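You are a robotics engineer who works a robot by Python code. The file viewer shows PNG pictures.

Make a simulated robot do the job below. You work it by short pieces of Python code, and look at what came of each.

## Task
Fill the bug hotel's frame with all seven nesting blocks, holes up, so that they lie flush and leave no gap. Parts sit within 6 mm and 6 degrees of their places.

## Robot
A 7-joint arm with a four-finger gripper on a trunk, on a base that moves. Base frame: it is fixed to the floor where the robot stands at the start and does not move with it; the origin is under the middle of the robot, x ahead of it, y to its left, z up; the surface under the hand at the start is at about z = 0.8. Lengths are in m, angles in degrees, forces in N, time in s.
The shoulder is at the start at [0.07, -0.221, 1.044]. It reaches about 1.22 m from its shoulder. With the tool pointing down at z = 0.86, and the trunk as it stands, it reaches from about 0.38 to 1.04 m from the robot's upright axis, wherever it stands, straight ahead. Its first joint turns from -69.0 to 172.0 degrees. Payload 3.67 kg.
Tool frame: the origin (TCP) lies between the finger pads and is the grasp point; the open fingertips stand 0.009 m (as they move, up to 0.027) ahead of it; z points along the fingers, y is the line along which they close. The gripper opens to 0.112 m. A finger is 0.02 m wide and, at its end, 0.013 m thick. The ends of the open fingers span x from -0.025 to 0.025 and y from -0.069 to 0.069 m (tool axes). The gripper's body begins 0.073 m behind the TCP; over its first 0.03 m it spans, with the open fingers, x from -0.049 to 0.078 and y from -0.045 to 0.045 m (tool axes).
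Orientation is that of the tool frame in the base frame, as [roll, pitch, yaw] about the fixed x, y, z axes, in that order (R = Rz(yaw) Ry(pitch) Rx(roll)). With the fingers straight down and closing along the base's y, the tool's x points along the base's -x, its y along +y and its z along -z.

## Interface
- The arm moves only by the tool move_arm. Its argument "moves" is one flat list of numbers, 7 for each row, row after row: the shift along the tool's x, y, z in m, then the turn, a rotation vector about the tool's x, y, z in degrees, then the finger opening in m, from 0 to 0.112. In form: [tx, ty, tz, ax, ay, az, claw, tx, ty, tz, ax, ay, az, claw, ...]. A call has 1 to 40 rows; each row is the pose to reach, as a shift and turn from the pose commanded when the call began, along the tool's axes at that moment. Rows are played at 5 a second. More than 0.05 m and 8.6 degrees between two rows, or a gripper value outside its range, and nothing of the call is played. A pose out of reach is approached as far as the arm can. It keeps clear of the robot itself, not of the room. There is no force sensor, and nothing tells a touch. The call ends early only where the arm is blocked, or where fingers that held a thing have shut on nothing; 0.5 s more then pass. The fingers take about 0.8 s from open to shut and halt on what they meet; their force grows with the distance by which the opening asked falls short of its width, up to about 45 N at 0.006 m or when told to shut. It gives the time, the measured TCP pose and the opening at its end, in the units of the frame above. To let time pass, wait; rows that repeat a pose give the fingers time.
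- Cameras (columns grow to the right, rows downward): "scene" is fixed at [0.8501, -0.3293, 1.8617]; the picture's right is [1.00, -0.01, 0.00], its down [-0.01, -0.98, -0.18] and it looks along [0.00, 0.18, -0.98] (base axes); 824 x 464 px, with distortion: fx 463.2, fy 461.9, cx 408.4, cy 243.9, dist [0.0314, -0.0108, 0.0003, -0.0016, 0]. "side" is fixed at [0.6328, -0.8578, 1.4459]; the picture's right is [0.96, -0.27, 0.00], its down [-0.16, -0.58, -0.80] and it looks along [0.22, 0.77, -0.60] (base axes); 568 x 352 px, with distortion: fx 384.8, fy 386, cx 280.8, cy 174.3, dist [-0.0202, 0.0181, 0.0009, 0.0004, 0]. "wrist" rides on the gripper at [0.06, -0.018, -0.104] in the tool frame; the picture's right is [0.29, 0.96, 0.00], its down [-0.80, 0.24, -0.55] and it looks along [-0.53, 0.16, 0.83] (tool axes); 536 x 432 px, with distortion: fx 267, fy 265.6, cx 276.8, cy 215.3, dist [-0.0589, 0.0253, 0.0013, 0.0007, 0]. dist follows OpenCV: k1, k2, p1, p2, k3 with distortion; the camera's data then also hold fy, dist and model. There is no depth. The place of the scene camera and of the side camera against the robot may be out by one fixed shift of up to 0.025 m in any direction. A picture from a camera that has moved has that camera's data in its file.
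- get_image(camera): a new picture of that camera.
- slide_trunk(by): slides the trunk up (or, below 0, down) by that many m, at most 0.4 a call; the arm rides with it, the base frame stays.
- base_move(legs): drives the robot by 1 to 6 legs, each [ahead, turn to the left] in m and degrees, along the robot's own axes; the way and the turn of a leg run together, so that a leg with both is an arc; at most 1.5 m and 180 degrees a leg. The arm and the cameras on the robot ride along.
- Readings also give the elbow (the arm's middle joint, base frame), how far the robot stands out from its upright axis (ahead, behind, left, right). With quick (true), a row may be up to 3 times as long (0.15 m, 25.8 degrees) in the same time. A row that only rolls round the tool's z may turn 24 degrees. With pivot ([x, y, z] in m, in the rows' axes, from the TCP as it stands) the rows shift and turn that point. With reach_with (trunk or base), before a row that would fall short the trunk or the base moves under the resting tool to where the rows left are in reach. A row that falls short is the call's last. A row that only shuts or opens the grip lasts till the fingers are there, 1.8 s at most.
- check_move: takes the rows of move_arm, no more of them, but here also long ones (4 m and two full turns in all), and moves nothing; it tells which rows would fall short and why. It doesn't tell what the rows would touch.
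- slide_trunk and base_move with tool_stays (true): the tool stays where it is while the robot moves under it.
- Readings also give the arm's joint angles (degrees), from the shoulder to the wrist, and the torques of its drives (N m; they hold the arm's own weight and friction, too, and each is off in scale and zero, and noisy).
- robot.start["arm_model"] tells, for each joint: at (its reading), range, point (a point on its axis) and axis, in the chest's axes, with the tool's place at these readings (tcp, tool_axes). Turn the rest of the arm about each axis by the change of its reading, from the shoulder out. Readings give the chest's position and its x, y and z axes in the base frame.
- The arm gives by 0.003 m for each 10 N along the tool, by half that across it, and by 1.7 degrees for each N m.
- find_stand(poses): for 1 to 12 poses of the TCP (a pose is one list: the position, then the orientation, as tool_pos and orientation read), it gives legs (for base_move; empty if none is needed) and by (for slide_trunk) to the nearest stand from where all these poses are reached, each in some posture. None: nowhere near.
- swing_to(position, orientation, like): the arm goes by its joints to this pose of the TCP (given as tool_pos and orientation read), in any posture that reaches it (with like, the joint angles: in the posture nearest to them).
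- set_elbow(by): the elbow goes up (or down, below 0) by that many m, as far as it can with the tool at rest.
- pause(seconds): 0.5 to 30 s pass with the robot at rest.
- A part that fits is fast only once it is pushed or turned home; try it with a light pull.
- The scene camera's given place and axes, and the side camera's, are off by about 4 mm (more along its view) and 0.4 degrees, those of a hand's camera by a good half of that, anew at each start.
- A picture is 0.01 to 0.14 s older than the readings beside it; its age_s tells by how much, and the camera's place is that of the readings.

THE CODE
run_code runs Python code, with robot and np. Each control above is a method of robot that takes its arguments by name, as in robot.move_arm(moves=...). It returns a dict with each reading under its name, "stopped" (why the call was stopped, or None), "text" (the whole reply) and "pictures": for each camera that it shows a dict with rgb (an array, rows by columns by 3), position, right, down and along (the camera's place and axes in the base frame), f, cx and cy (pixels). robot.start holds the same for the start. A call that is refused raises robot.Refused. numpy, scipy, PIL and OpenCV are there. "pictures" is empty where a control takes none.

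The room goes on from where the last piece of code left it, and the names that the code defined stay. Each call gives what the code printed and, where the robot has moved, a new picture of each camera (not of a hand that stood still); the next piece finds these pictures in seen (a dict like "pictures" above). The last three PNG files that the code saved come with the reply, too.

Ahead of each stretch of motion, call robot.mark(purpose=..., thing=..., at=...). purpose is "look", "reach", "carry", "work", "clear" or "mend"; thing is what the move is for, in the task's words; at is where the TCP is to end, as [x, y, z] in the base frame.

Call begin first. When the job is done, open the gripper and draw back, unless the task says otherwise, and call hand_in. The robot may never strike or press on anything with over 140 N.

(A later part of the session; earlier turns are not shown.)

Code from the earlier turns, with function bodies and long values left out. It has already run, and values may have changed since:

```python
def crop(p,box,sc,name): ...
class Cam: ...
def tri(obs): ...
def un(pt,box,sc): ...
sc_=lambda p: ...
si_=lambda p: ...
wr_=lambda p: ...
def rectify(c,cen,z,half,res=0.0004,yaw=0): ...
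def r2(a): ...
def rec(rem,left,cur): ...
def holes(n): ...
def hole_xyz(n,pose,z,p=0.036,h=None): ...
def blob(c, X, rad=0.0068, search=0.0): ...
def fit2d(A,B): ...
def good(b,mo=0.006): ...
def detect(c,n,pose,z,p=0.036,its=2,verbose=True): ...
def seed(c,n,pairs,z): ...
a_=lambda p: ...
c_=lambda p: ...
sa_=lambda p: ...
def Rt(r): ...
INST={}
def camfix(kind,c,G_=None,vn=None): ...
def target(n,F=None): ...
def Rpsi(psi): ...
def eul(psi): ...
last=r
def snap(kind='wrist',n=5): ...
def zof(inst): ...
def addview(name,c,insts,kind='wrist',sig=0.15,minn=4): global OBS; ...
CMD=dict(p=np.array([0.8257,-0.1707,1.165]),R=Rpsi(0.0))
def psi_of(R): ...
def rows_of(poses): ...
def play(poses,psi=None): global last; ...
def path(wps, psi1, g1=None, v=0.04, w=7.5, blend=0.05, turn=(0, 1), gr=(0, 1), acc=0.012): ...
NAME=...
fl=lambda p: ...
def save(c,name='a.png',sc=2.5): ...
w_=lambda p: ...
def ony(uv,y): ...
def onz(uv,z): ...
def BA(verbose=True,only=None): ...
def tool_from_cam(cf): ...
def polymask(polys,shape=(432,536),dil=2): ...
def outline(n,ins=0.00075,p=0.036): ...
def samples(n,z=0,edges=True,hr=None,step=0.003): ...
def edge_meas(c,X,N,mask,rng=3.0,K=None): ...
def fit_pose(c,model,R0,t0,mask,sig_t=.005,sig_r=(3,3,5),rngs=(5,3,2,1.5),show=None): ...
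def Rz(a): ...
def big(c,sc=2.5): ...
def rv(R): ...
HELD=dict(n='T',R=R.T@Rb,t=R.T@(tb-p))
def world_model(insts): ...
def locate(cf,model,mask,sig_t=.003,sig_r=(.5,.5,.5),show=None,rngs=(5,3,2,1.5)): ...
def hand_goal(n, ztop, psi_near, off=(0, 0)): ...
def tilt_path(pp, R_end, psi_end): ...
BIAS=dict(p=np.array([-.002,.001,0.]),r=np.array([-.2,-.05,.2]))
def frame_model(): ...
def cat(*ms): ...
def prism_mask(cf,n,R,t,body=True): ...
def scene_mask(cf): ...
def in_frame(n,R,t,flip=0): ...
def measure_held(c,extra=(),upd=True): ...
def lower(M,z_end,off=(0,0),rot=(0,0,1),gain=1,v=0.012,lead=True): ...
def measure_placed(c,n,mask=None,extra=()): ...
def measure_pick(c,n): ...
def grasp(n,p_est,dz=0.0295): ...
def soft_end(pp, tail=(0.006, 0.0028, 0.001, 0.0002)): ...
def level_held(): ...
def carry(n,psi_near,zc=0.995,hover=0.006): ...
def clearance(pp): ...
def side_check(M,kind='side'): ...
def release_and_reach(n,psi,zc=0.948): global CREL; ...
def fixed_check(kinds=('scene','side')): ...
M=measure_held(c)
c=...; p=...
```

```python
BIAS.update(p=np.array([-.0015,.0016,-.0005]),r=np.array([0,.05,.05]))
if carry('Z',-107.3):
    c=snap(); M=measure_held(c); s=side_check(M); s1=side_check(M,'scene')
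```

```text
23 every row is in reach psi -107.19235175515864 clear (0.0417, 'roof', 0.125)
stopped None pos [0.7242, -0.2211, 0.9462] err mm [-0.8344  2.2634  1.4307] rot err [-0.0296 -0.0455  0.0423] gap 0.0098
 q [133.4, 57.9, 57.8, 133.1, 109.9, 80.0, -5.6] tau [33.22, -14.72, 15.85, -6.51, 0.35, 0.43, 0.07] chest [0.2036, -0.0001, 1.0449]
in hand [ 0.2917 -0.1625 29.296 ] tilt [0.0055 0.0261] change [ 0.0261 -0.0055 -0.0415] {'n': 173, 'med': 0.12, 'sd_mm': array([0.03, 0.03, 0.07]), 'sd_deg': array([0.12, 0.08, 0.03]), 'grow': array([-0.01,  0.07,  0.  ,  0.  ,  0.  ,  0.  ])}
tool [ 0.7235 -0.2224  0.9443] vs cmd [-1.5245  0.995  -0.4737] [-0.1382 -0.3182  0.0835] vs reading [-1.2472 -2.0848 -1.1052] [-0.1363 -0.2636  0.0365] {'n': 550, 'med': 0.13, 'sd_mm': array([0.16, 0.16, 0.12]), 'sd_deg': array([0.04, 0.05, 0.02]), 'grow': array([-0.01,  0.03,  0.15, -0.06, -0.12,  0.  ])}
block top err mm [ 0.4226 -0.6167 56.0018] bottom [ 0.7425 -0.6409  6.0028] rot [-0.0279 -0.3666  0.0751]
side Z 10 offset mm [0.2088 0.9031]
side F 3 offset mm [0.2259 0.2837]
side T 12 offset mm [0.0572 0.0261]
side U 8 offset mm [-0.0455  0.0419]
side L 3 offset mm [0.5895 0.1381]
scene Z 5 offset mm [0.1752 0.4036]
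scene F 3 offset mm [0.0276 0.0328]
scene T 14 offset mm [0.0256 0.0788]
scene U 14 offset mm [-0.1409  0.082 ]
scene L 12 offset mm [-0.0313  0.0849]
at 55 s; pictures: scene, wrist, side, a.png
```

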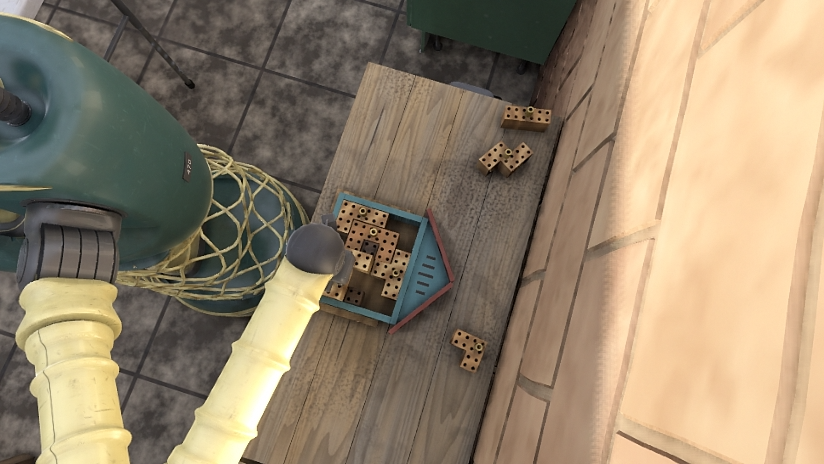

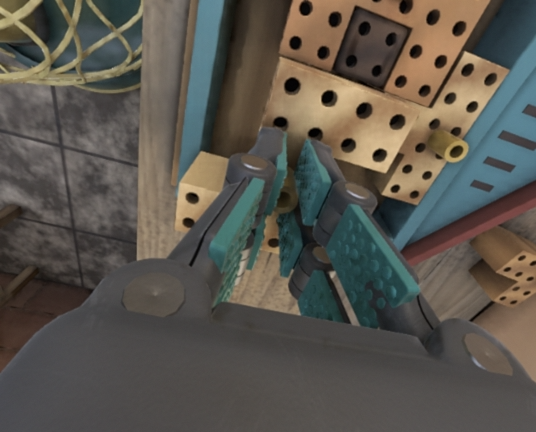

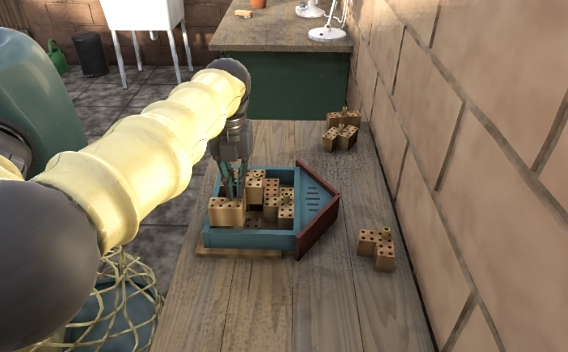

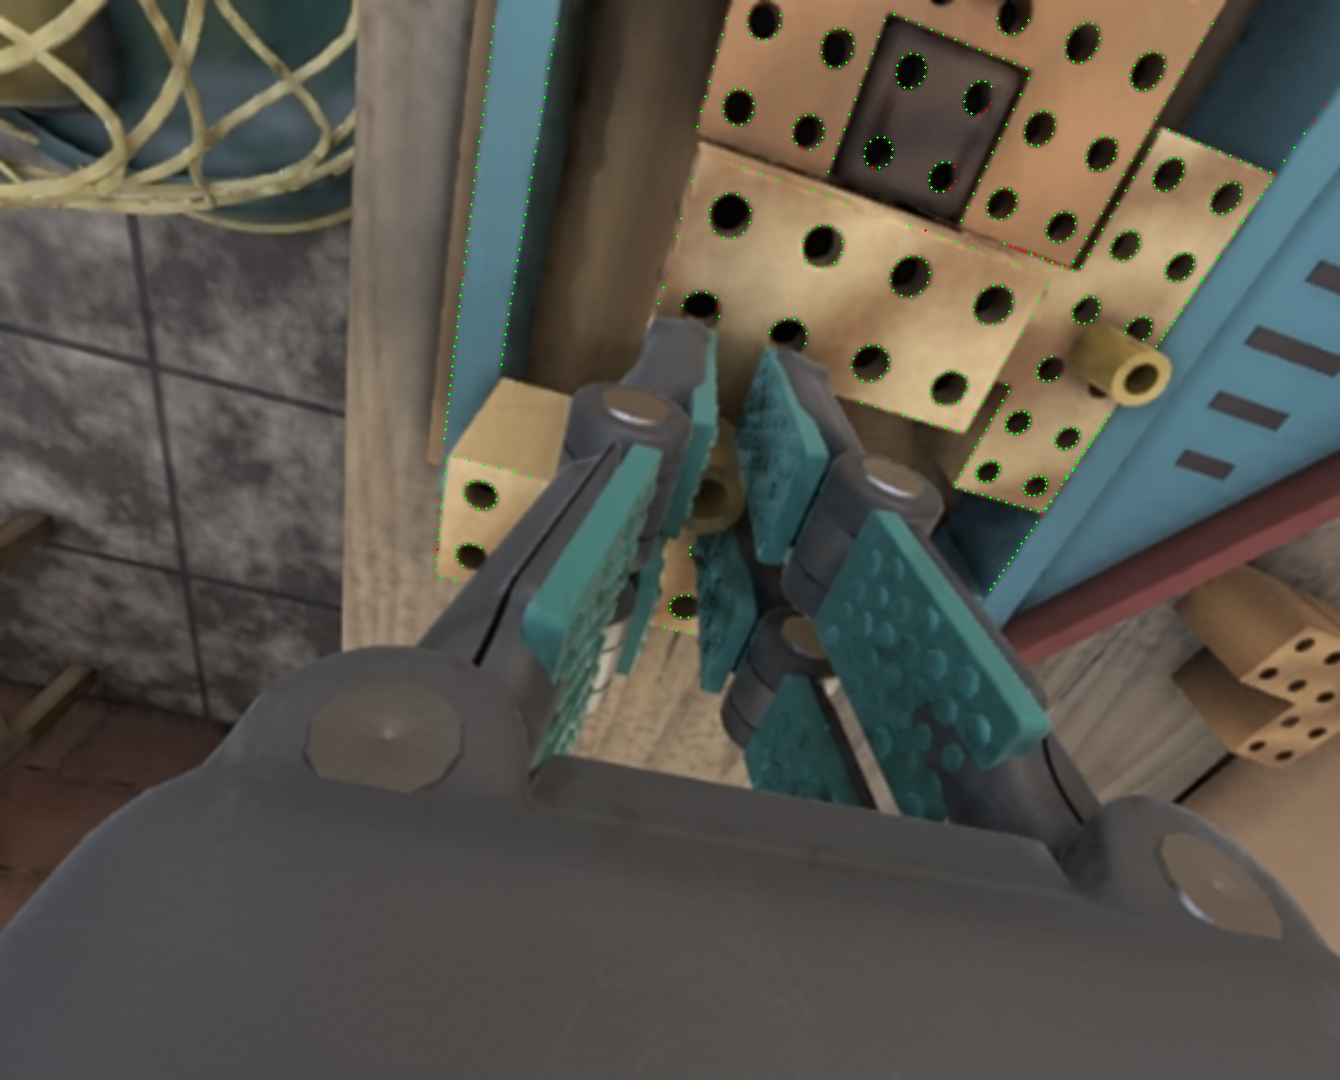

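```python
M['e'][:2]=M['eb'][:2]=[.0006,-.00035]
lower(M,0.0462,off=(.0004,-.0004),rot=(0,0,0),v=0.005)
c=snap(); M=measure_held(c); s=side_check(M); s1=side_check(M,'scene')
```

```text
correct [-0.2058  0.0118  0.    ] [0. 0. 0.] dz -9.801794431475011
stopped None pos [0.7259, -0.2206, 0.9367] err mm [1.0714 2.7516 1.7325] rot err [-0.0296 -0.0455  0.0423] gap 0.0098
 q [132.7, 57.8, 57.2, 133.3, 109.0, 79.3, -5.4] tau [31.77, -13.82, 16.97, -6.9, 0.38, 0.29, 0.02] chest [0.2038, 0.0, 1.0449]
in hand [ 0.3041 -0.151  29.3035] tilt [0.0012 0.0578] change [ 0.0317  0.0044 -0.0044] {'n': 179, 'med': 0.11, 'sd_mm': array([0.03, 0.03, 0.07]), 'sd_deg': array([0.12, 0.08, 0.03]), 'grow': array([0.02, 0.07, 0.  , 0.  , 0.  , 0.  ])}
tool [ 0.7243 -0.2221  0.9348] vs cmd [-0.483   1.2644 -0.1657] [-0.1065 -0.2332  0.0621] vs reading [-2.2809 -1.8062 -0.7582] [-0.0508 -0.2171  0.0705] {'n': 546, 'med': 0.11, 'sd_mm': array([0.14, 0.14, 0.11]), 'sd_deg': array([0.04, 0.05, 0.02]), 'grow': array([-0.01,  0.05,  0.18, -0.11, -0.2 ,  0.  ])}
block top err mm [ 1.102  -0.0844 46.5006] bottom [ 1.3152 -0.1005 -3.499 ] rot [-0.0186 -0.2442  0.0581]
side Z 11 offset mm [-0.4457  0.7879]
side F 3 offset mm [0.2718 0.2694]
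side T 12 offset mm [0.0455 0.0279]
side U 8 offset mm [-0.0397  0.0477]
side L 3 offset mm [0.3811 0.3673]
scene Z 4 offset mm [-0.3368  0.1303]
scene F 3 offset mm [0.0246 0.0198]
scene T 14 offset mm [0.0109 0.0663]
scene U 15 offset mm [-0.1381  0.0885]
scene L 12 offset mm [-0.0302  0.0802]
at 56 s; pictures: scene, wrist, side, a.png
```

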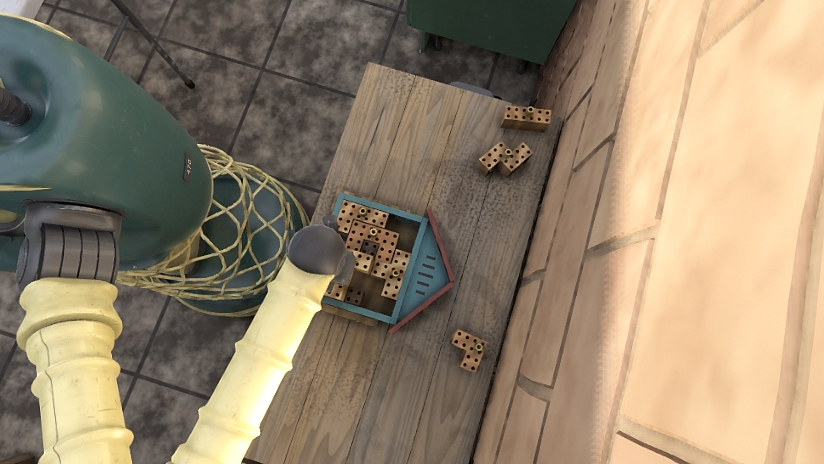

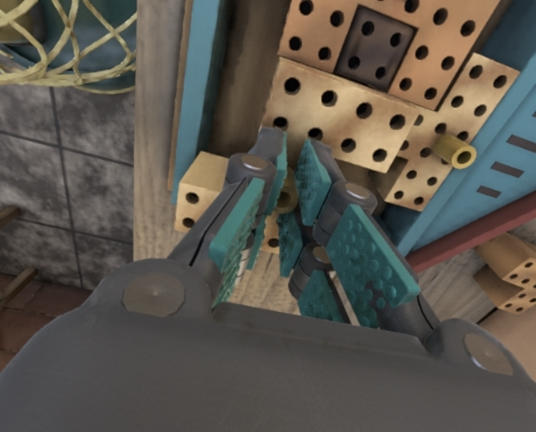

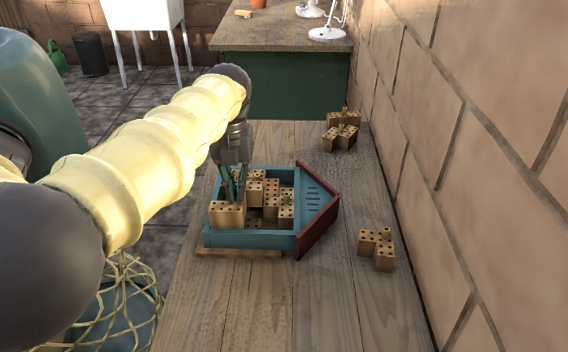

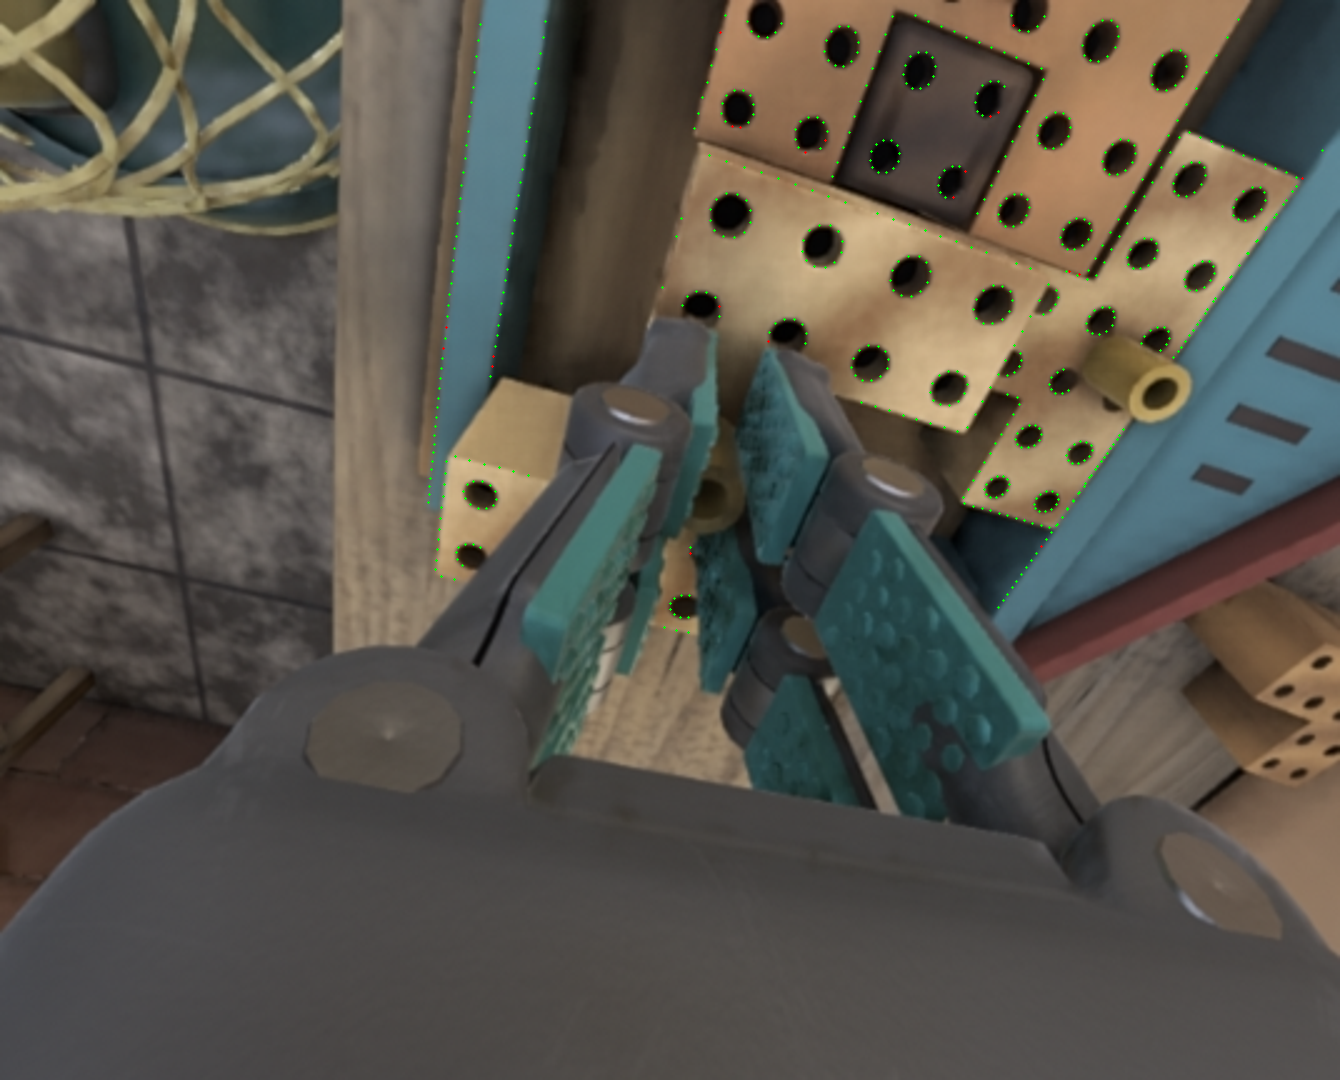

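```python
M['e'][:2]=M['eb'][:2]=[.0008,.0000]
lower(M,-0.0007,off=(.0001,-.0002),rot=(0,0,0))
c=snap(); M=measure_held(c); s=side_check(M); s1=side_check(M,'scene')
```

```text
correct [-0.7278  0.0174  0.    ] [0. 0. 0.] dz -47.200570514510055
stopped None pos [0.7243, -0.2214, 0.8886] err mm [0.1992 1.9342 0.833 ] rot err [ 0.0659 -0.0751  0.0423] gap 0.0098
 q [129.6, 57.7, 54.4, 134.8, 103.8, 75.6, -3.8] tau [31.23, -10.72, 14.45, -4.48, 0.43, 0.5, 0.08] chest [0.2037, 0.0001, 1.0449]
in hand [ 0.3188 -0.1672 29.3267] tilt [-0.0438  0.0363] change [-0.0215  0.0449  0.0471] {'n': 185, 'med': 0.12, 'sd_mm': array([0.03, 0.03, 0.07]), 'sd_deg': array([0.12, 0.07, 0.03]), 'grow': array([-0.  ,  0.09,  0.  ,  0.  ,  0.  ,  0.  ])}
tool [ 0.7224 -0.2227  0.8879] vs cmd [-1.6605  0.6629  0.156 ] [ 0.016  -0.0606  0.0382] vs reading [-0.3228 -2.916   0.1173] [-0.1621 -0.0851  0.037 ] {'n': 479, 'med': 0.13, 'sd_mm': array([0.1 , 0.09, 0.09]), 'sd_deg': array([0.03, 0.05, 0.02]), 'grow': array([-0.05,  0.11,  0.27,  0.08, -0.01,  0.  ])}
block top err mm [-0.6622 -1.1611 -0.4011] bottom [ -0.606   -1.0809 -50.401 ] rot [ 0.0919 -0.0644 -0.0129]
side Z 12 offset mm [0.0081 0.6837]
side F 6 offset mm [0.0835 0.1091]
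side T 12 offset mm [0.0597 0.0451]
side U 13 offset mm [-0.0582  0.0842]
side L 2 offset mm [0.496  0.0855]
scene Z 4 offset mm [-0.1506 -0.0239]
scene F 5 offset mm [ 0.1416 -0.1338]
scene T 13 offset mm [0.0476 0.0444]
scene U 15 offset mm [-0.0888  0.0825]
scene L 12 offset mm [-0.0269  0.0191]
at 57 s; pictures: scene, wrist, side, a.png
```

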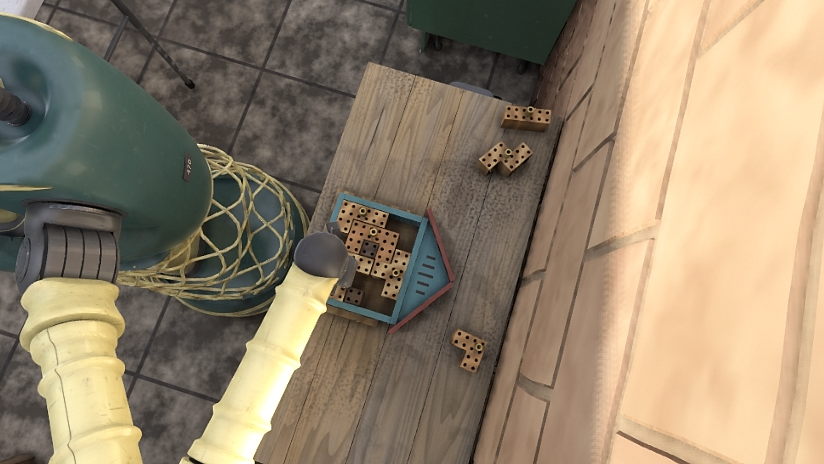

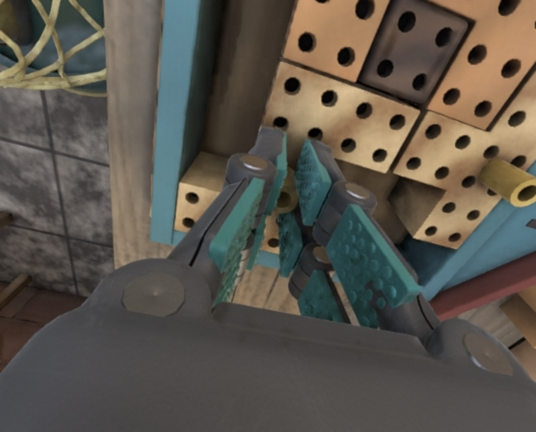

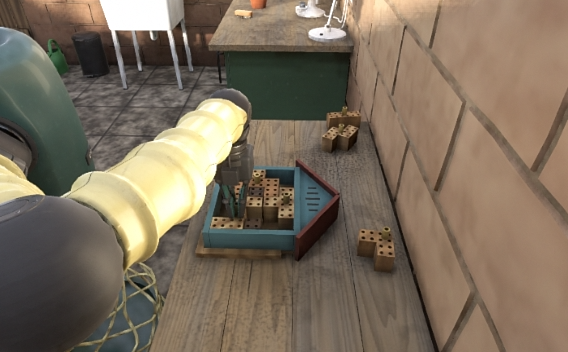

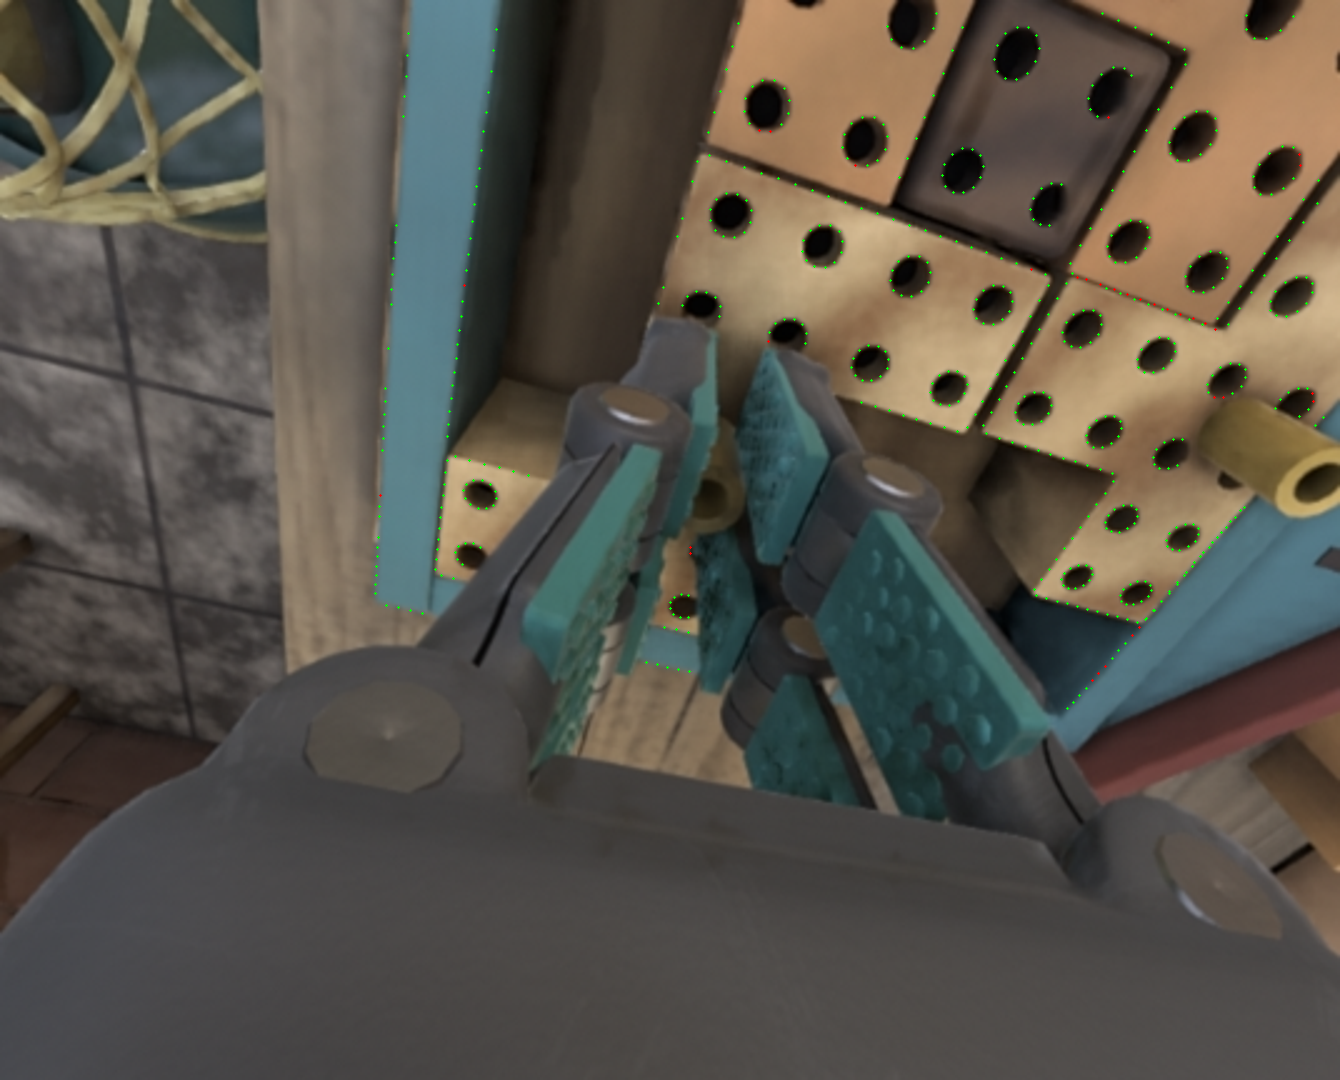

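```python
def nudge(dx,dy):
    q=CMD['p']+np.r_[r2(INST['F','t'][2])@[dx,dy],0]
    robot.mark(purpose='carry',thing=NAME[HELD['n']],at=fl(q)); play([(q,CMD['R'],CMD['g'])])
nudge(.0005,.0009)
c=snap(); M=measure_held(c); s1=side_check(M,'scene')
```

```text
stopped None pos [0.7243, -0.2215, 0.8887] err mm [-0.546   1.1238  0.933 ] rot err [ 0.0659 -0.0751  0.0423] gap 0.0098
 q [129.5, 57.7, 54.4, 134.6, 103.8, 75.6, -3.9] tau [32.2, -13.1, 16.1, -4.25, 0.33, 0.59, 0.0] chest [0.2036, 0.0, 1.0449]
in hand [ 0.3295 -0.1984 29.2883] tilt [-0.0346  0.1206] change [ 0.0843 -0.0092  0.0671] {'n': 186, 'med': 0.11, 'sd_mm': array([0.02, 0.03, 0.06]), 'sd_deg': array([0.12, 0.07, 0.03]), 'grow': array([0.01, 0.09, 0.  , 0.  , 0.  , 0.  ])}
tool [ 0.7235 -0.223   0.8881] vs cmd [-1.3781 -0.3333  0.3041] [-0.0152 -0.0569  0.0491] vs reading [-1.2311 -2.8777 -0.4091] [-0.1251 -0.1035  0.0698] {'n': 474, 'med': 0.14, 'sd_mm': array([0.1 , 0.09, 0.09]), 'sd_deg': array([0.03, 0.05, 0.02]), 'grow': array([-0.04,  0.11,  0.28,  0.08,  0.06,  0.  ])}
block top err mm [ 0.3756 -1.1332 -0.2147] bottom [  0.3634  -1.088  -50.2147] rot [ 0.0517  0.014  -0.0691]
scene Z 5 offset mm [-0.4921  0.0609]
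scene F 4 offset mm [ 0.1375 -0.1013]
scene T 12 offset mm [0.0134 0.0574]
scene U 15 offset mm [-0.0876  0.0832]
scene L 12 offset mm [0.0175 0.0219]
at 58 s; pictures: scene, wrist, side, a.png
```

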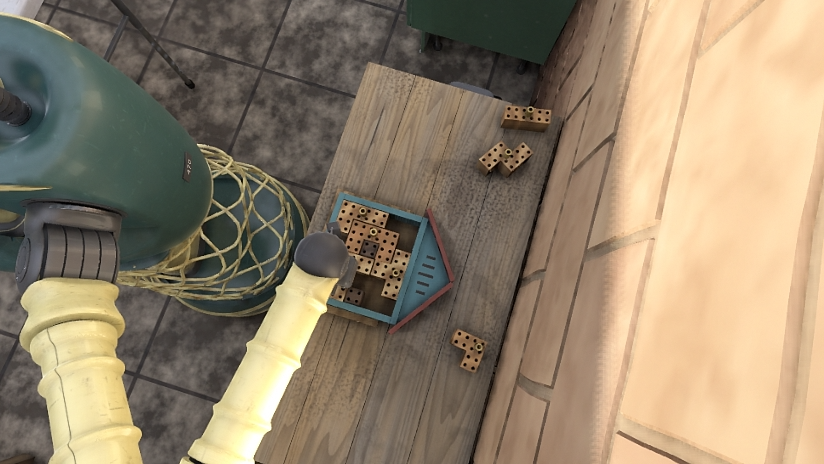

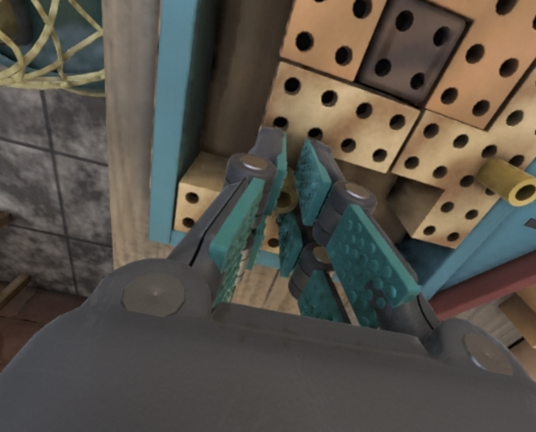

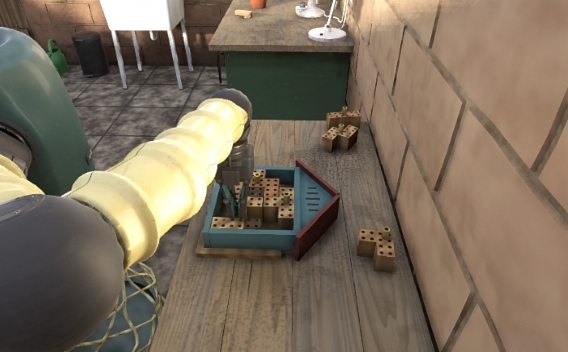

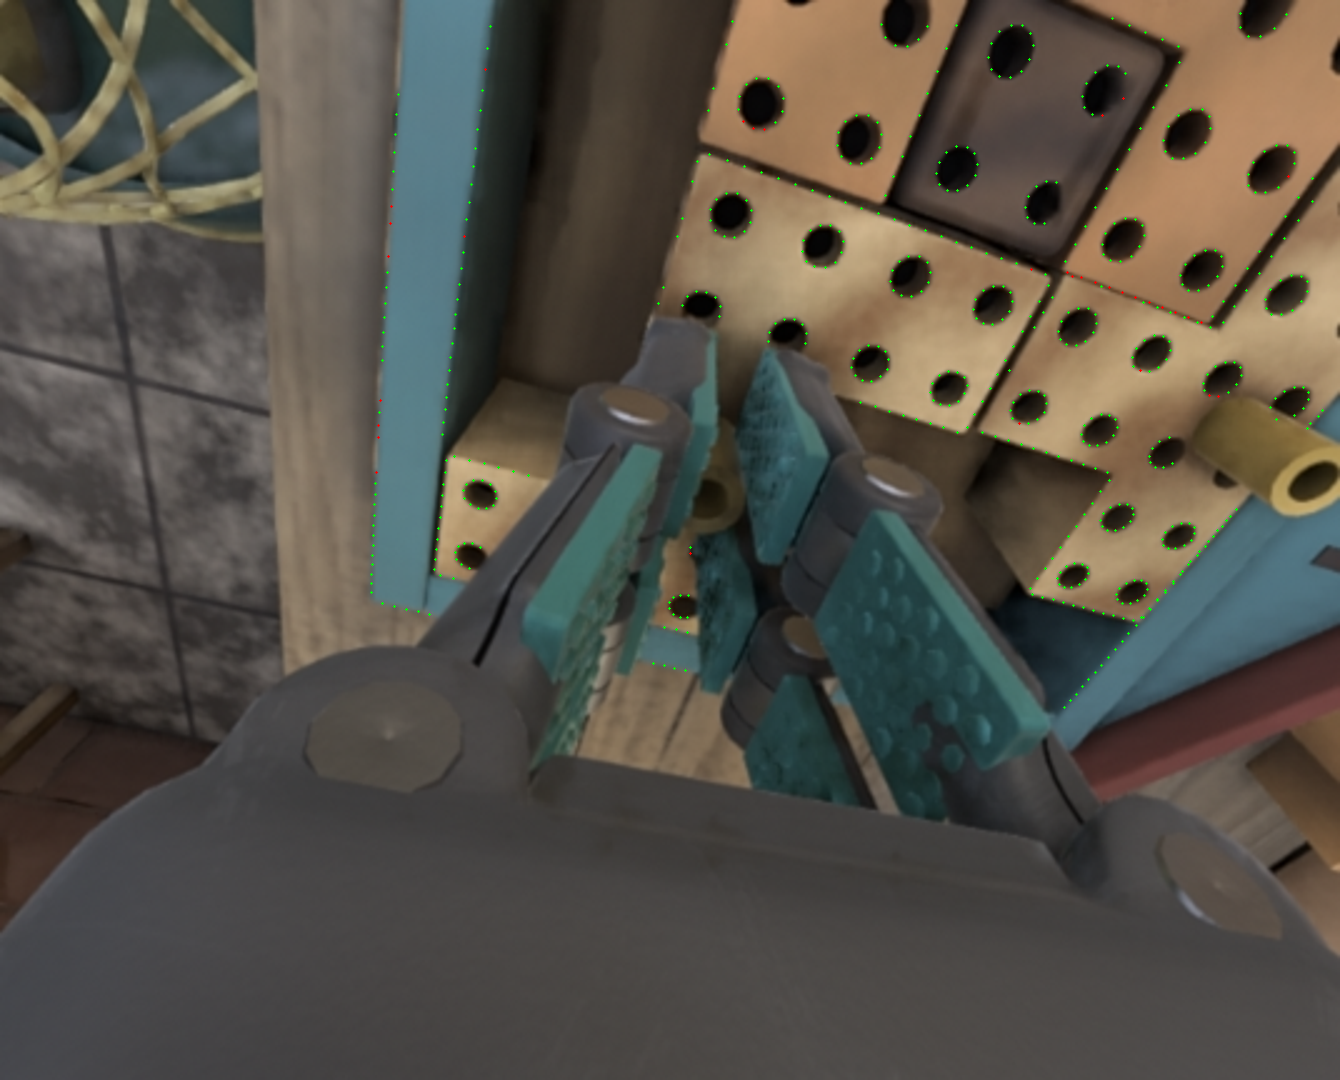

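```python
nudge(0,.0009)
c=snap(); M=measure_held(c); s1=side_check(M,'scene')
```

```text
stopped None pos [0.725, -0.2209, 0.8889] err mm [-0.1139  0.8646  1.133 ] rot err [-0.0296 -0.0455  0.0423] gap 0.0098
 q [129.5, 57.4, 54.4, 134.6, 103.8, 75.5, -3.8] tau [32.73, -13.17, 14.84, -5.58, 0.2, 0.22, 0.21] chest [0.2035, -0.0001, 1.0449]
in hand [ 0.3204 -0.2246 29.2338] tilt [-0.0437  0.0509] change [-0.0696  0.0091 -0.0295] {'n': 185, 'med': 0.11, 'sd_mm': array([0.03, 0.03, 0.06]), 'sd_deg': array([0.11, 0.07, 0.03]), 'grow': array([-0.03,  0.09,  0.  ,  0.  ,  0.  ,  0.  ])}
tool [ 0.7237 -0.2216  0.8879] vs cmd [-1.4027  0.185   0.1475] [-0.0583 -0.0713  0.0831] vs reading [-0.3129 -2.776   0.5207] [-0.1552 -0.0833  0.0468] {'n': 489, 'med': 0.12, 'sd_mm': array([0.1 , 0.08, 0.1 ]), 'sd_deg': array([0.03, 0.04, 0.02]), 'grow': array([-0.04,  0.1 ,  0.27,  0.05,  0.02,  0.  ])}
block top err mm [ 0.1849  0.2262 -0.3173] bottom [  0.2566   0.2473 -50.3172] rot [ 0.0242 -0.0821 -0.0056]
scene Z 5 offset mm [ 0.0211 -0.2183]
scene F 3 offset mm [ 0.1195 -0.1565]
scene T 13 offset mm [0.0027 0.018 ]
scene U 15 offset mm [-0.0966  0.0874]
scene L 12 offset mm [0.018  0.0156]
at 58 s; pictures: scene, wrist, side, a.png
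```

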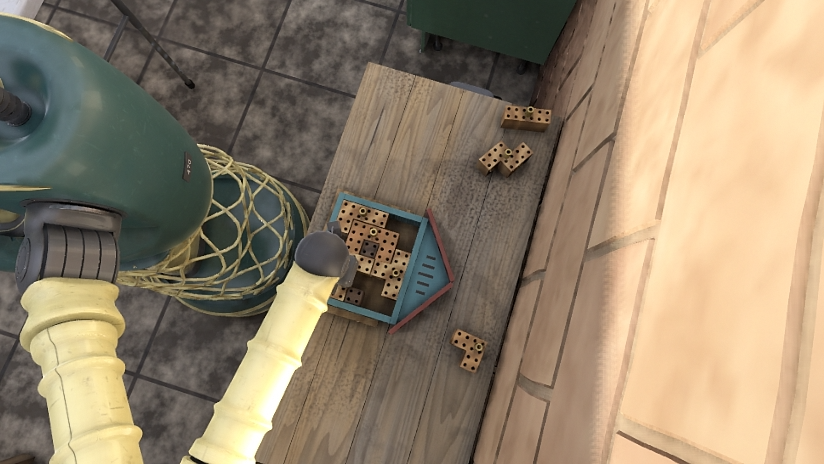

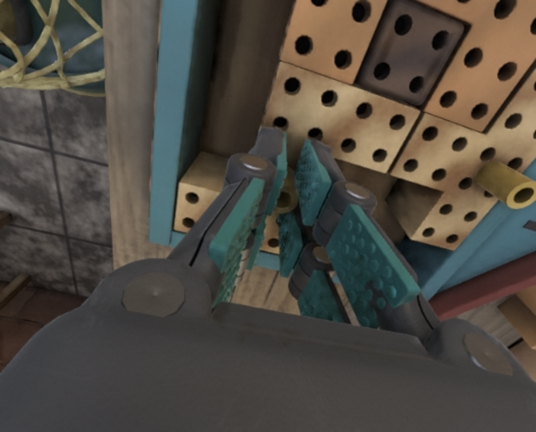

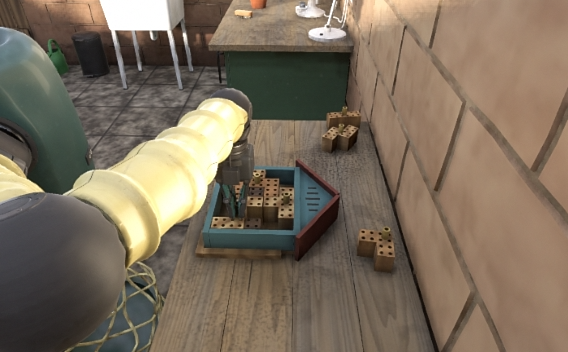

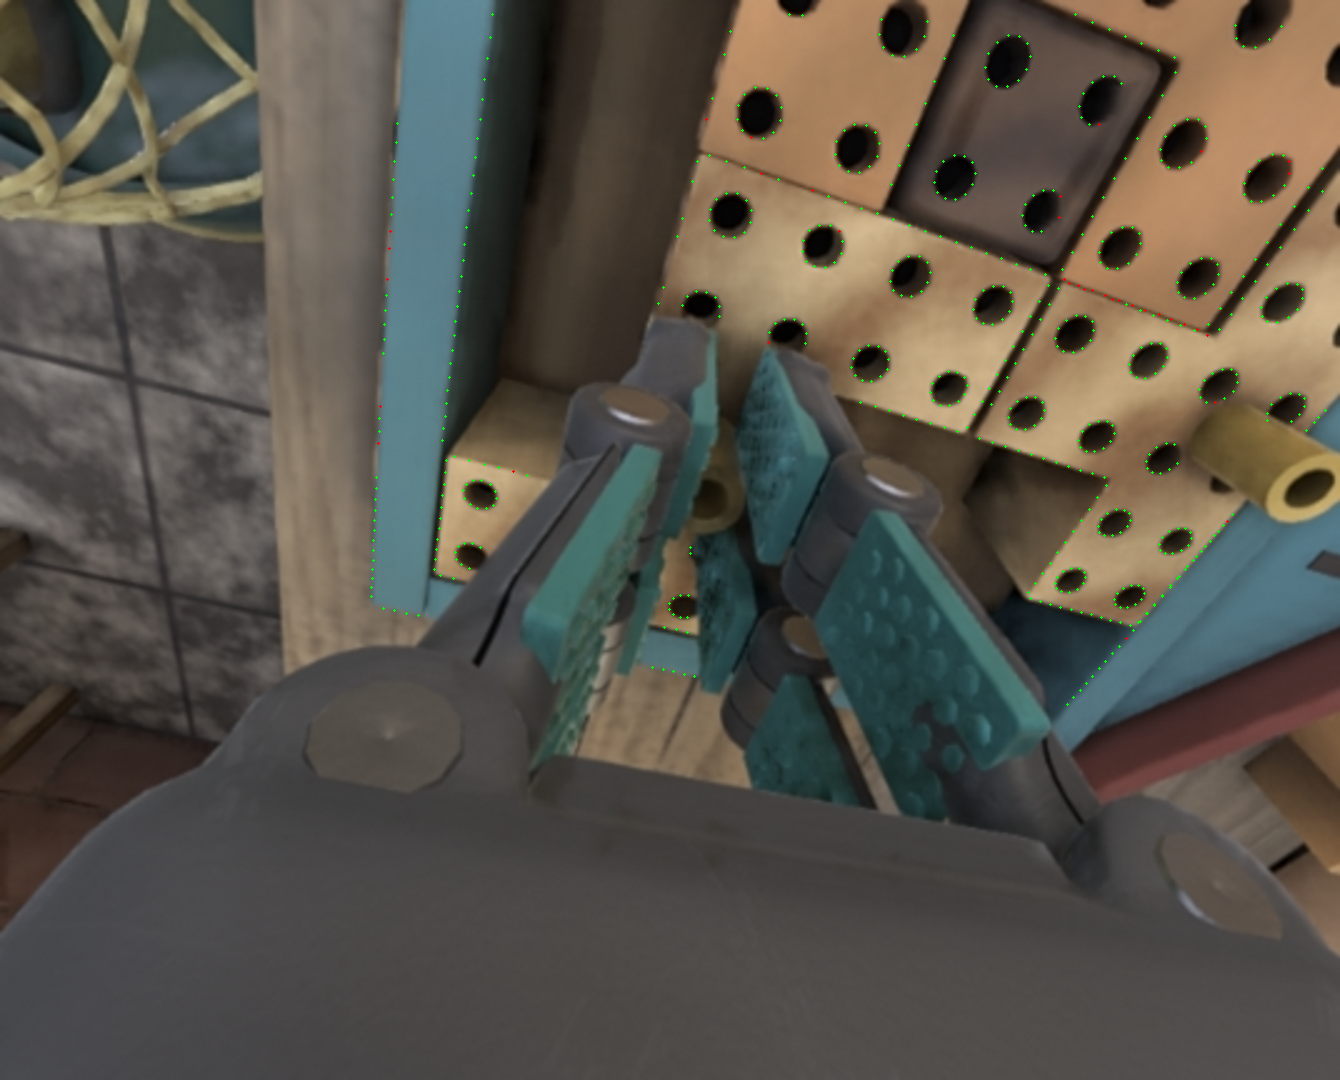

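```python
BIAS.update(p=np.array([-.003,.002,-.0005]))
if release_and_reach('S',-49):
    c=snap(); p,R,info=measure_pick(c,'S'); fixed_check()
```

```text
20 every row is in reach
stopped None pos [0.7252, -0.2212, 0.8885] err mm [0.0861 0.5646 0.733 ] rot err [ 0.0659 -0.0751  0.0423] gap 0.0345
 q [129.4, 57.5, 54.4, 134.6, 103.8, 75.5, -3.8] tau [32.91, -12.66, 14.9, -4.82, 0.43, 0.32, 0.11] chest [0.2035, -0.0001, 1.0449]
placed Z [ 0.1551  0.2941 -0.3382] [ 0.0068  0.0036 -0.0122] 501 0.13 238 0.1
stopped None pos [1.0938, 0.0566, 0.9076] err mm [1.0897 2.1761 0.4378] rot err [-0.0559  0.2165  0.1002] gap 0.0345
 q [107.3, 12.1, 69.9, 68.4, 111.9, 81.8, -79.3] tau [58.99, 4.54, 16.69, -7.62, 0.27, 0.44, 0.11] chest [0.2037, 0.0002, 1.0448]
tool [1.0911 0.0571 0.9073] vs cmd [-1.5902  2.677   0.161 ] [-0.0634  0.1516  0.0571] vs reading [ 0.1866 -0.8052 -0.8724] [-0.0009 -0.0019  0.0303] {'n': 176, 'med': 0.1, 'sd_mm': array([0.05, 0.05, 0.12]), 'sd_deg': array([0.01, 0.01, 0.04]), 'grow': array([-0.12,  0.03,  0.  ,  0.  ,  0.  ,  0.  ])}
stub from tool [ -1.4098  -0.677  -58.661 ]
scene U 5 from place mm [-0.39 -1.02] yaw 0.30
scene L 9 from place mm [-1.02  0.04] yaw -0.15
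side F 5 from place mm [-0.    0.06] yaw 0.01
side T 11 from place mm [0.95 0.15] yaw -0.01
side U 18 from place mm [-0.27 -1.04] yaw 0.02
side L 11 from place mm [-0.95  0.18] yaw -0.12
side Z 15 from place mm [0.22 0.24] yaw 0.04
at 63 s; pictures: scene, wrist, side, a.png
```

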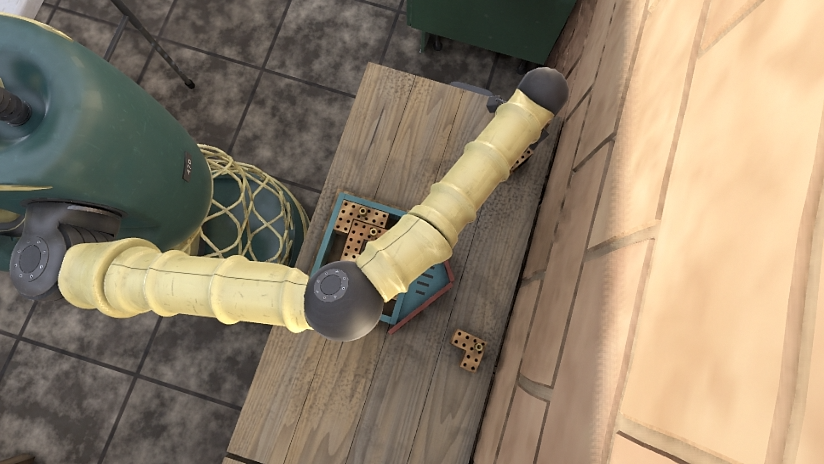

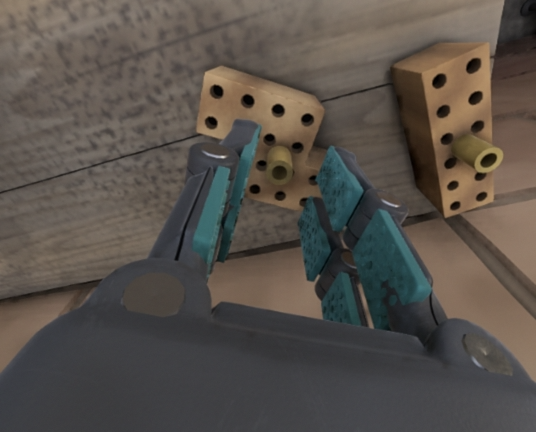

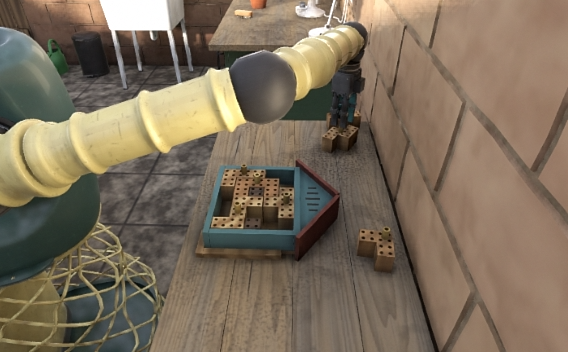

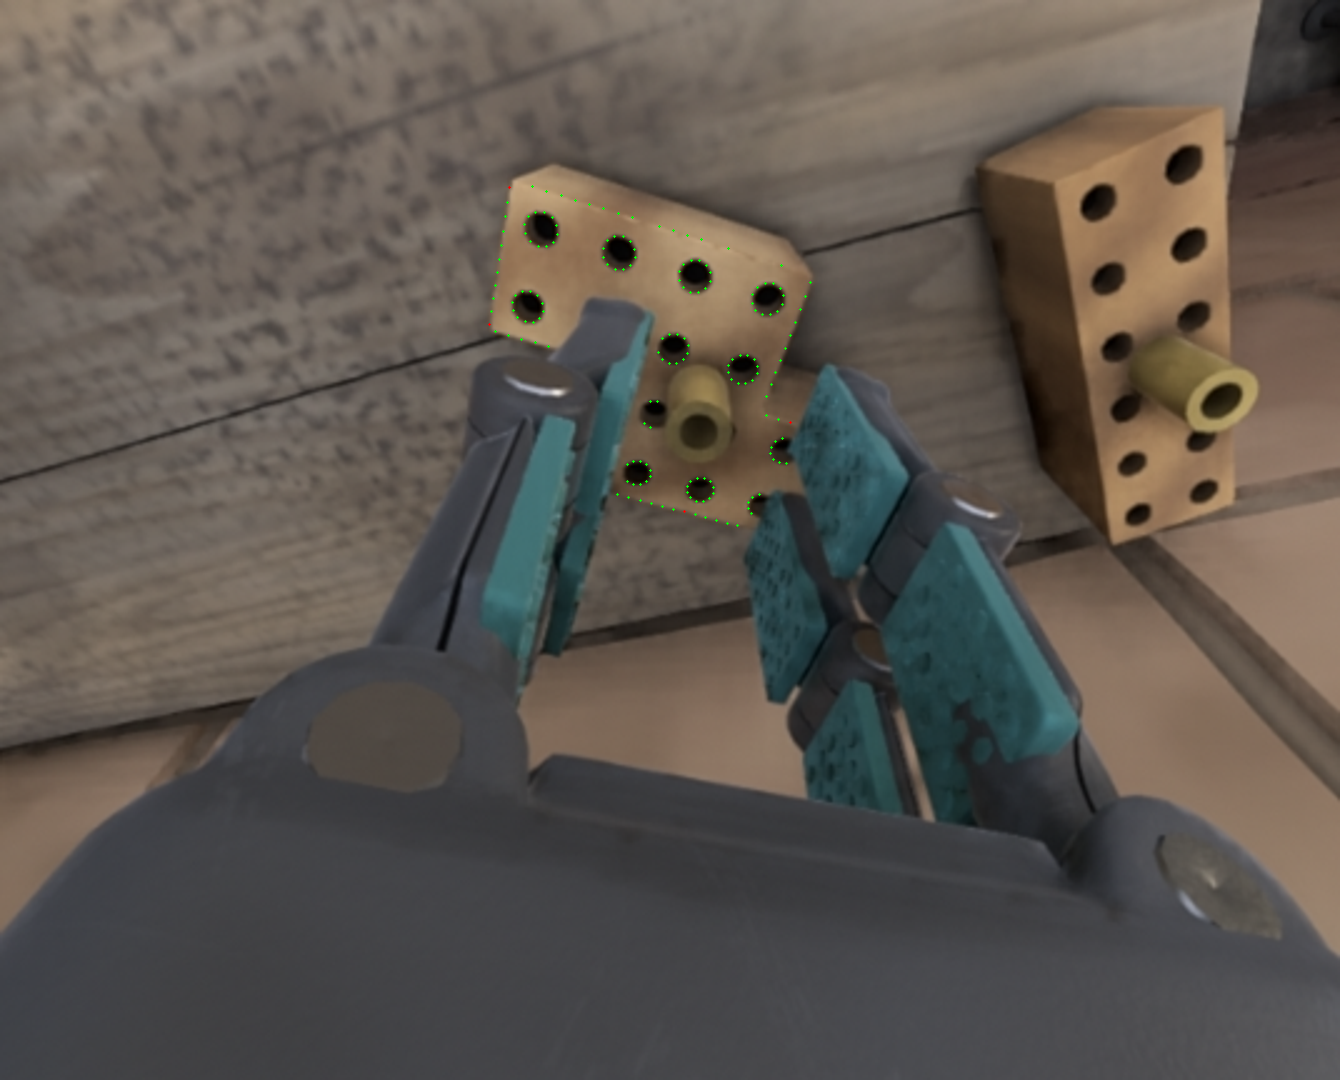

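```python
grasp('S',p)
```

```text
shift [ -1.4098  -0.677  -29.161 ]
stopped None pos [1.09, 0.0553, 0.878] err mm [-1.3005  1.5531 -0.0013] rot err [0.0853 0.2067 0.0002] gap 0.0105
 q [105.7, 12.4, 69.2, 69.3, 110.9, 79.9, -78.8] tau [59.34, 3.83, 15.45, -7.17, 0.43, 0.39, 0.03] chest [0.2035, 0.0002, 1.0448]
in hand [ 0.3094 -0.3526 28.7633] tilt [-0.1084 -0.1204] world rot [ 0.1772  0.1826 -0.4067] {'n': 95, 'med': 0.15, 'sd_mm': array([0.04, 0.07, 0.24]), 'sd_deg': array([0.25, 0.3 , 0.09]), 'grow': array([-0.13,  0.11,  0.  ,  0.  ,  0.  ,  0.  ])}
at 65 s; pictures: scene, wrist, side, a.png
```

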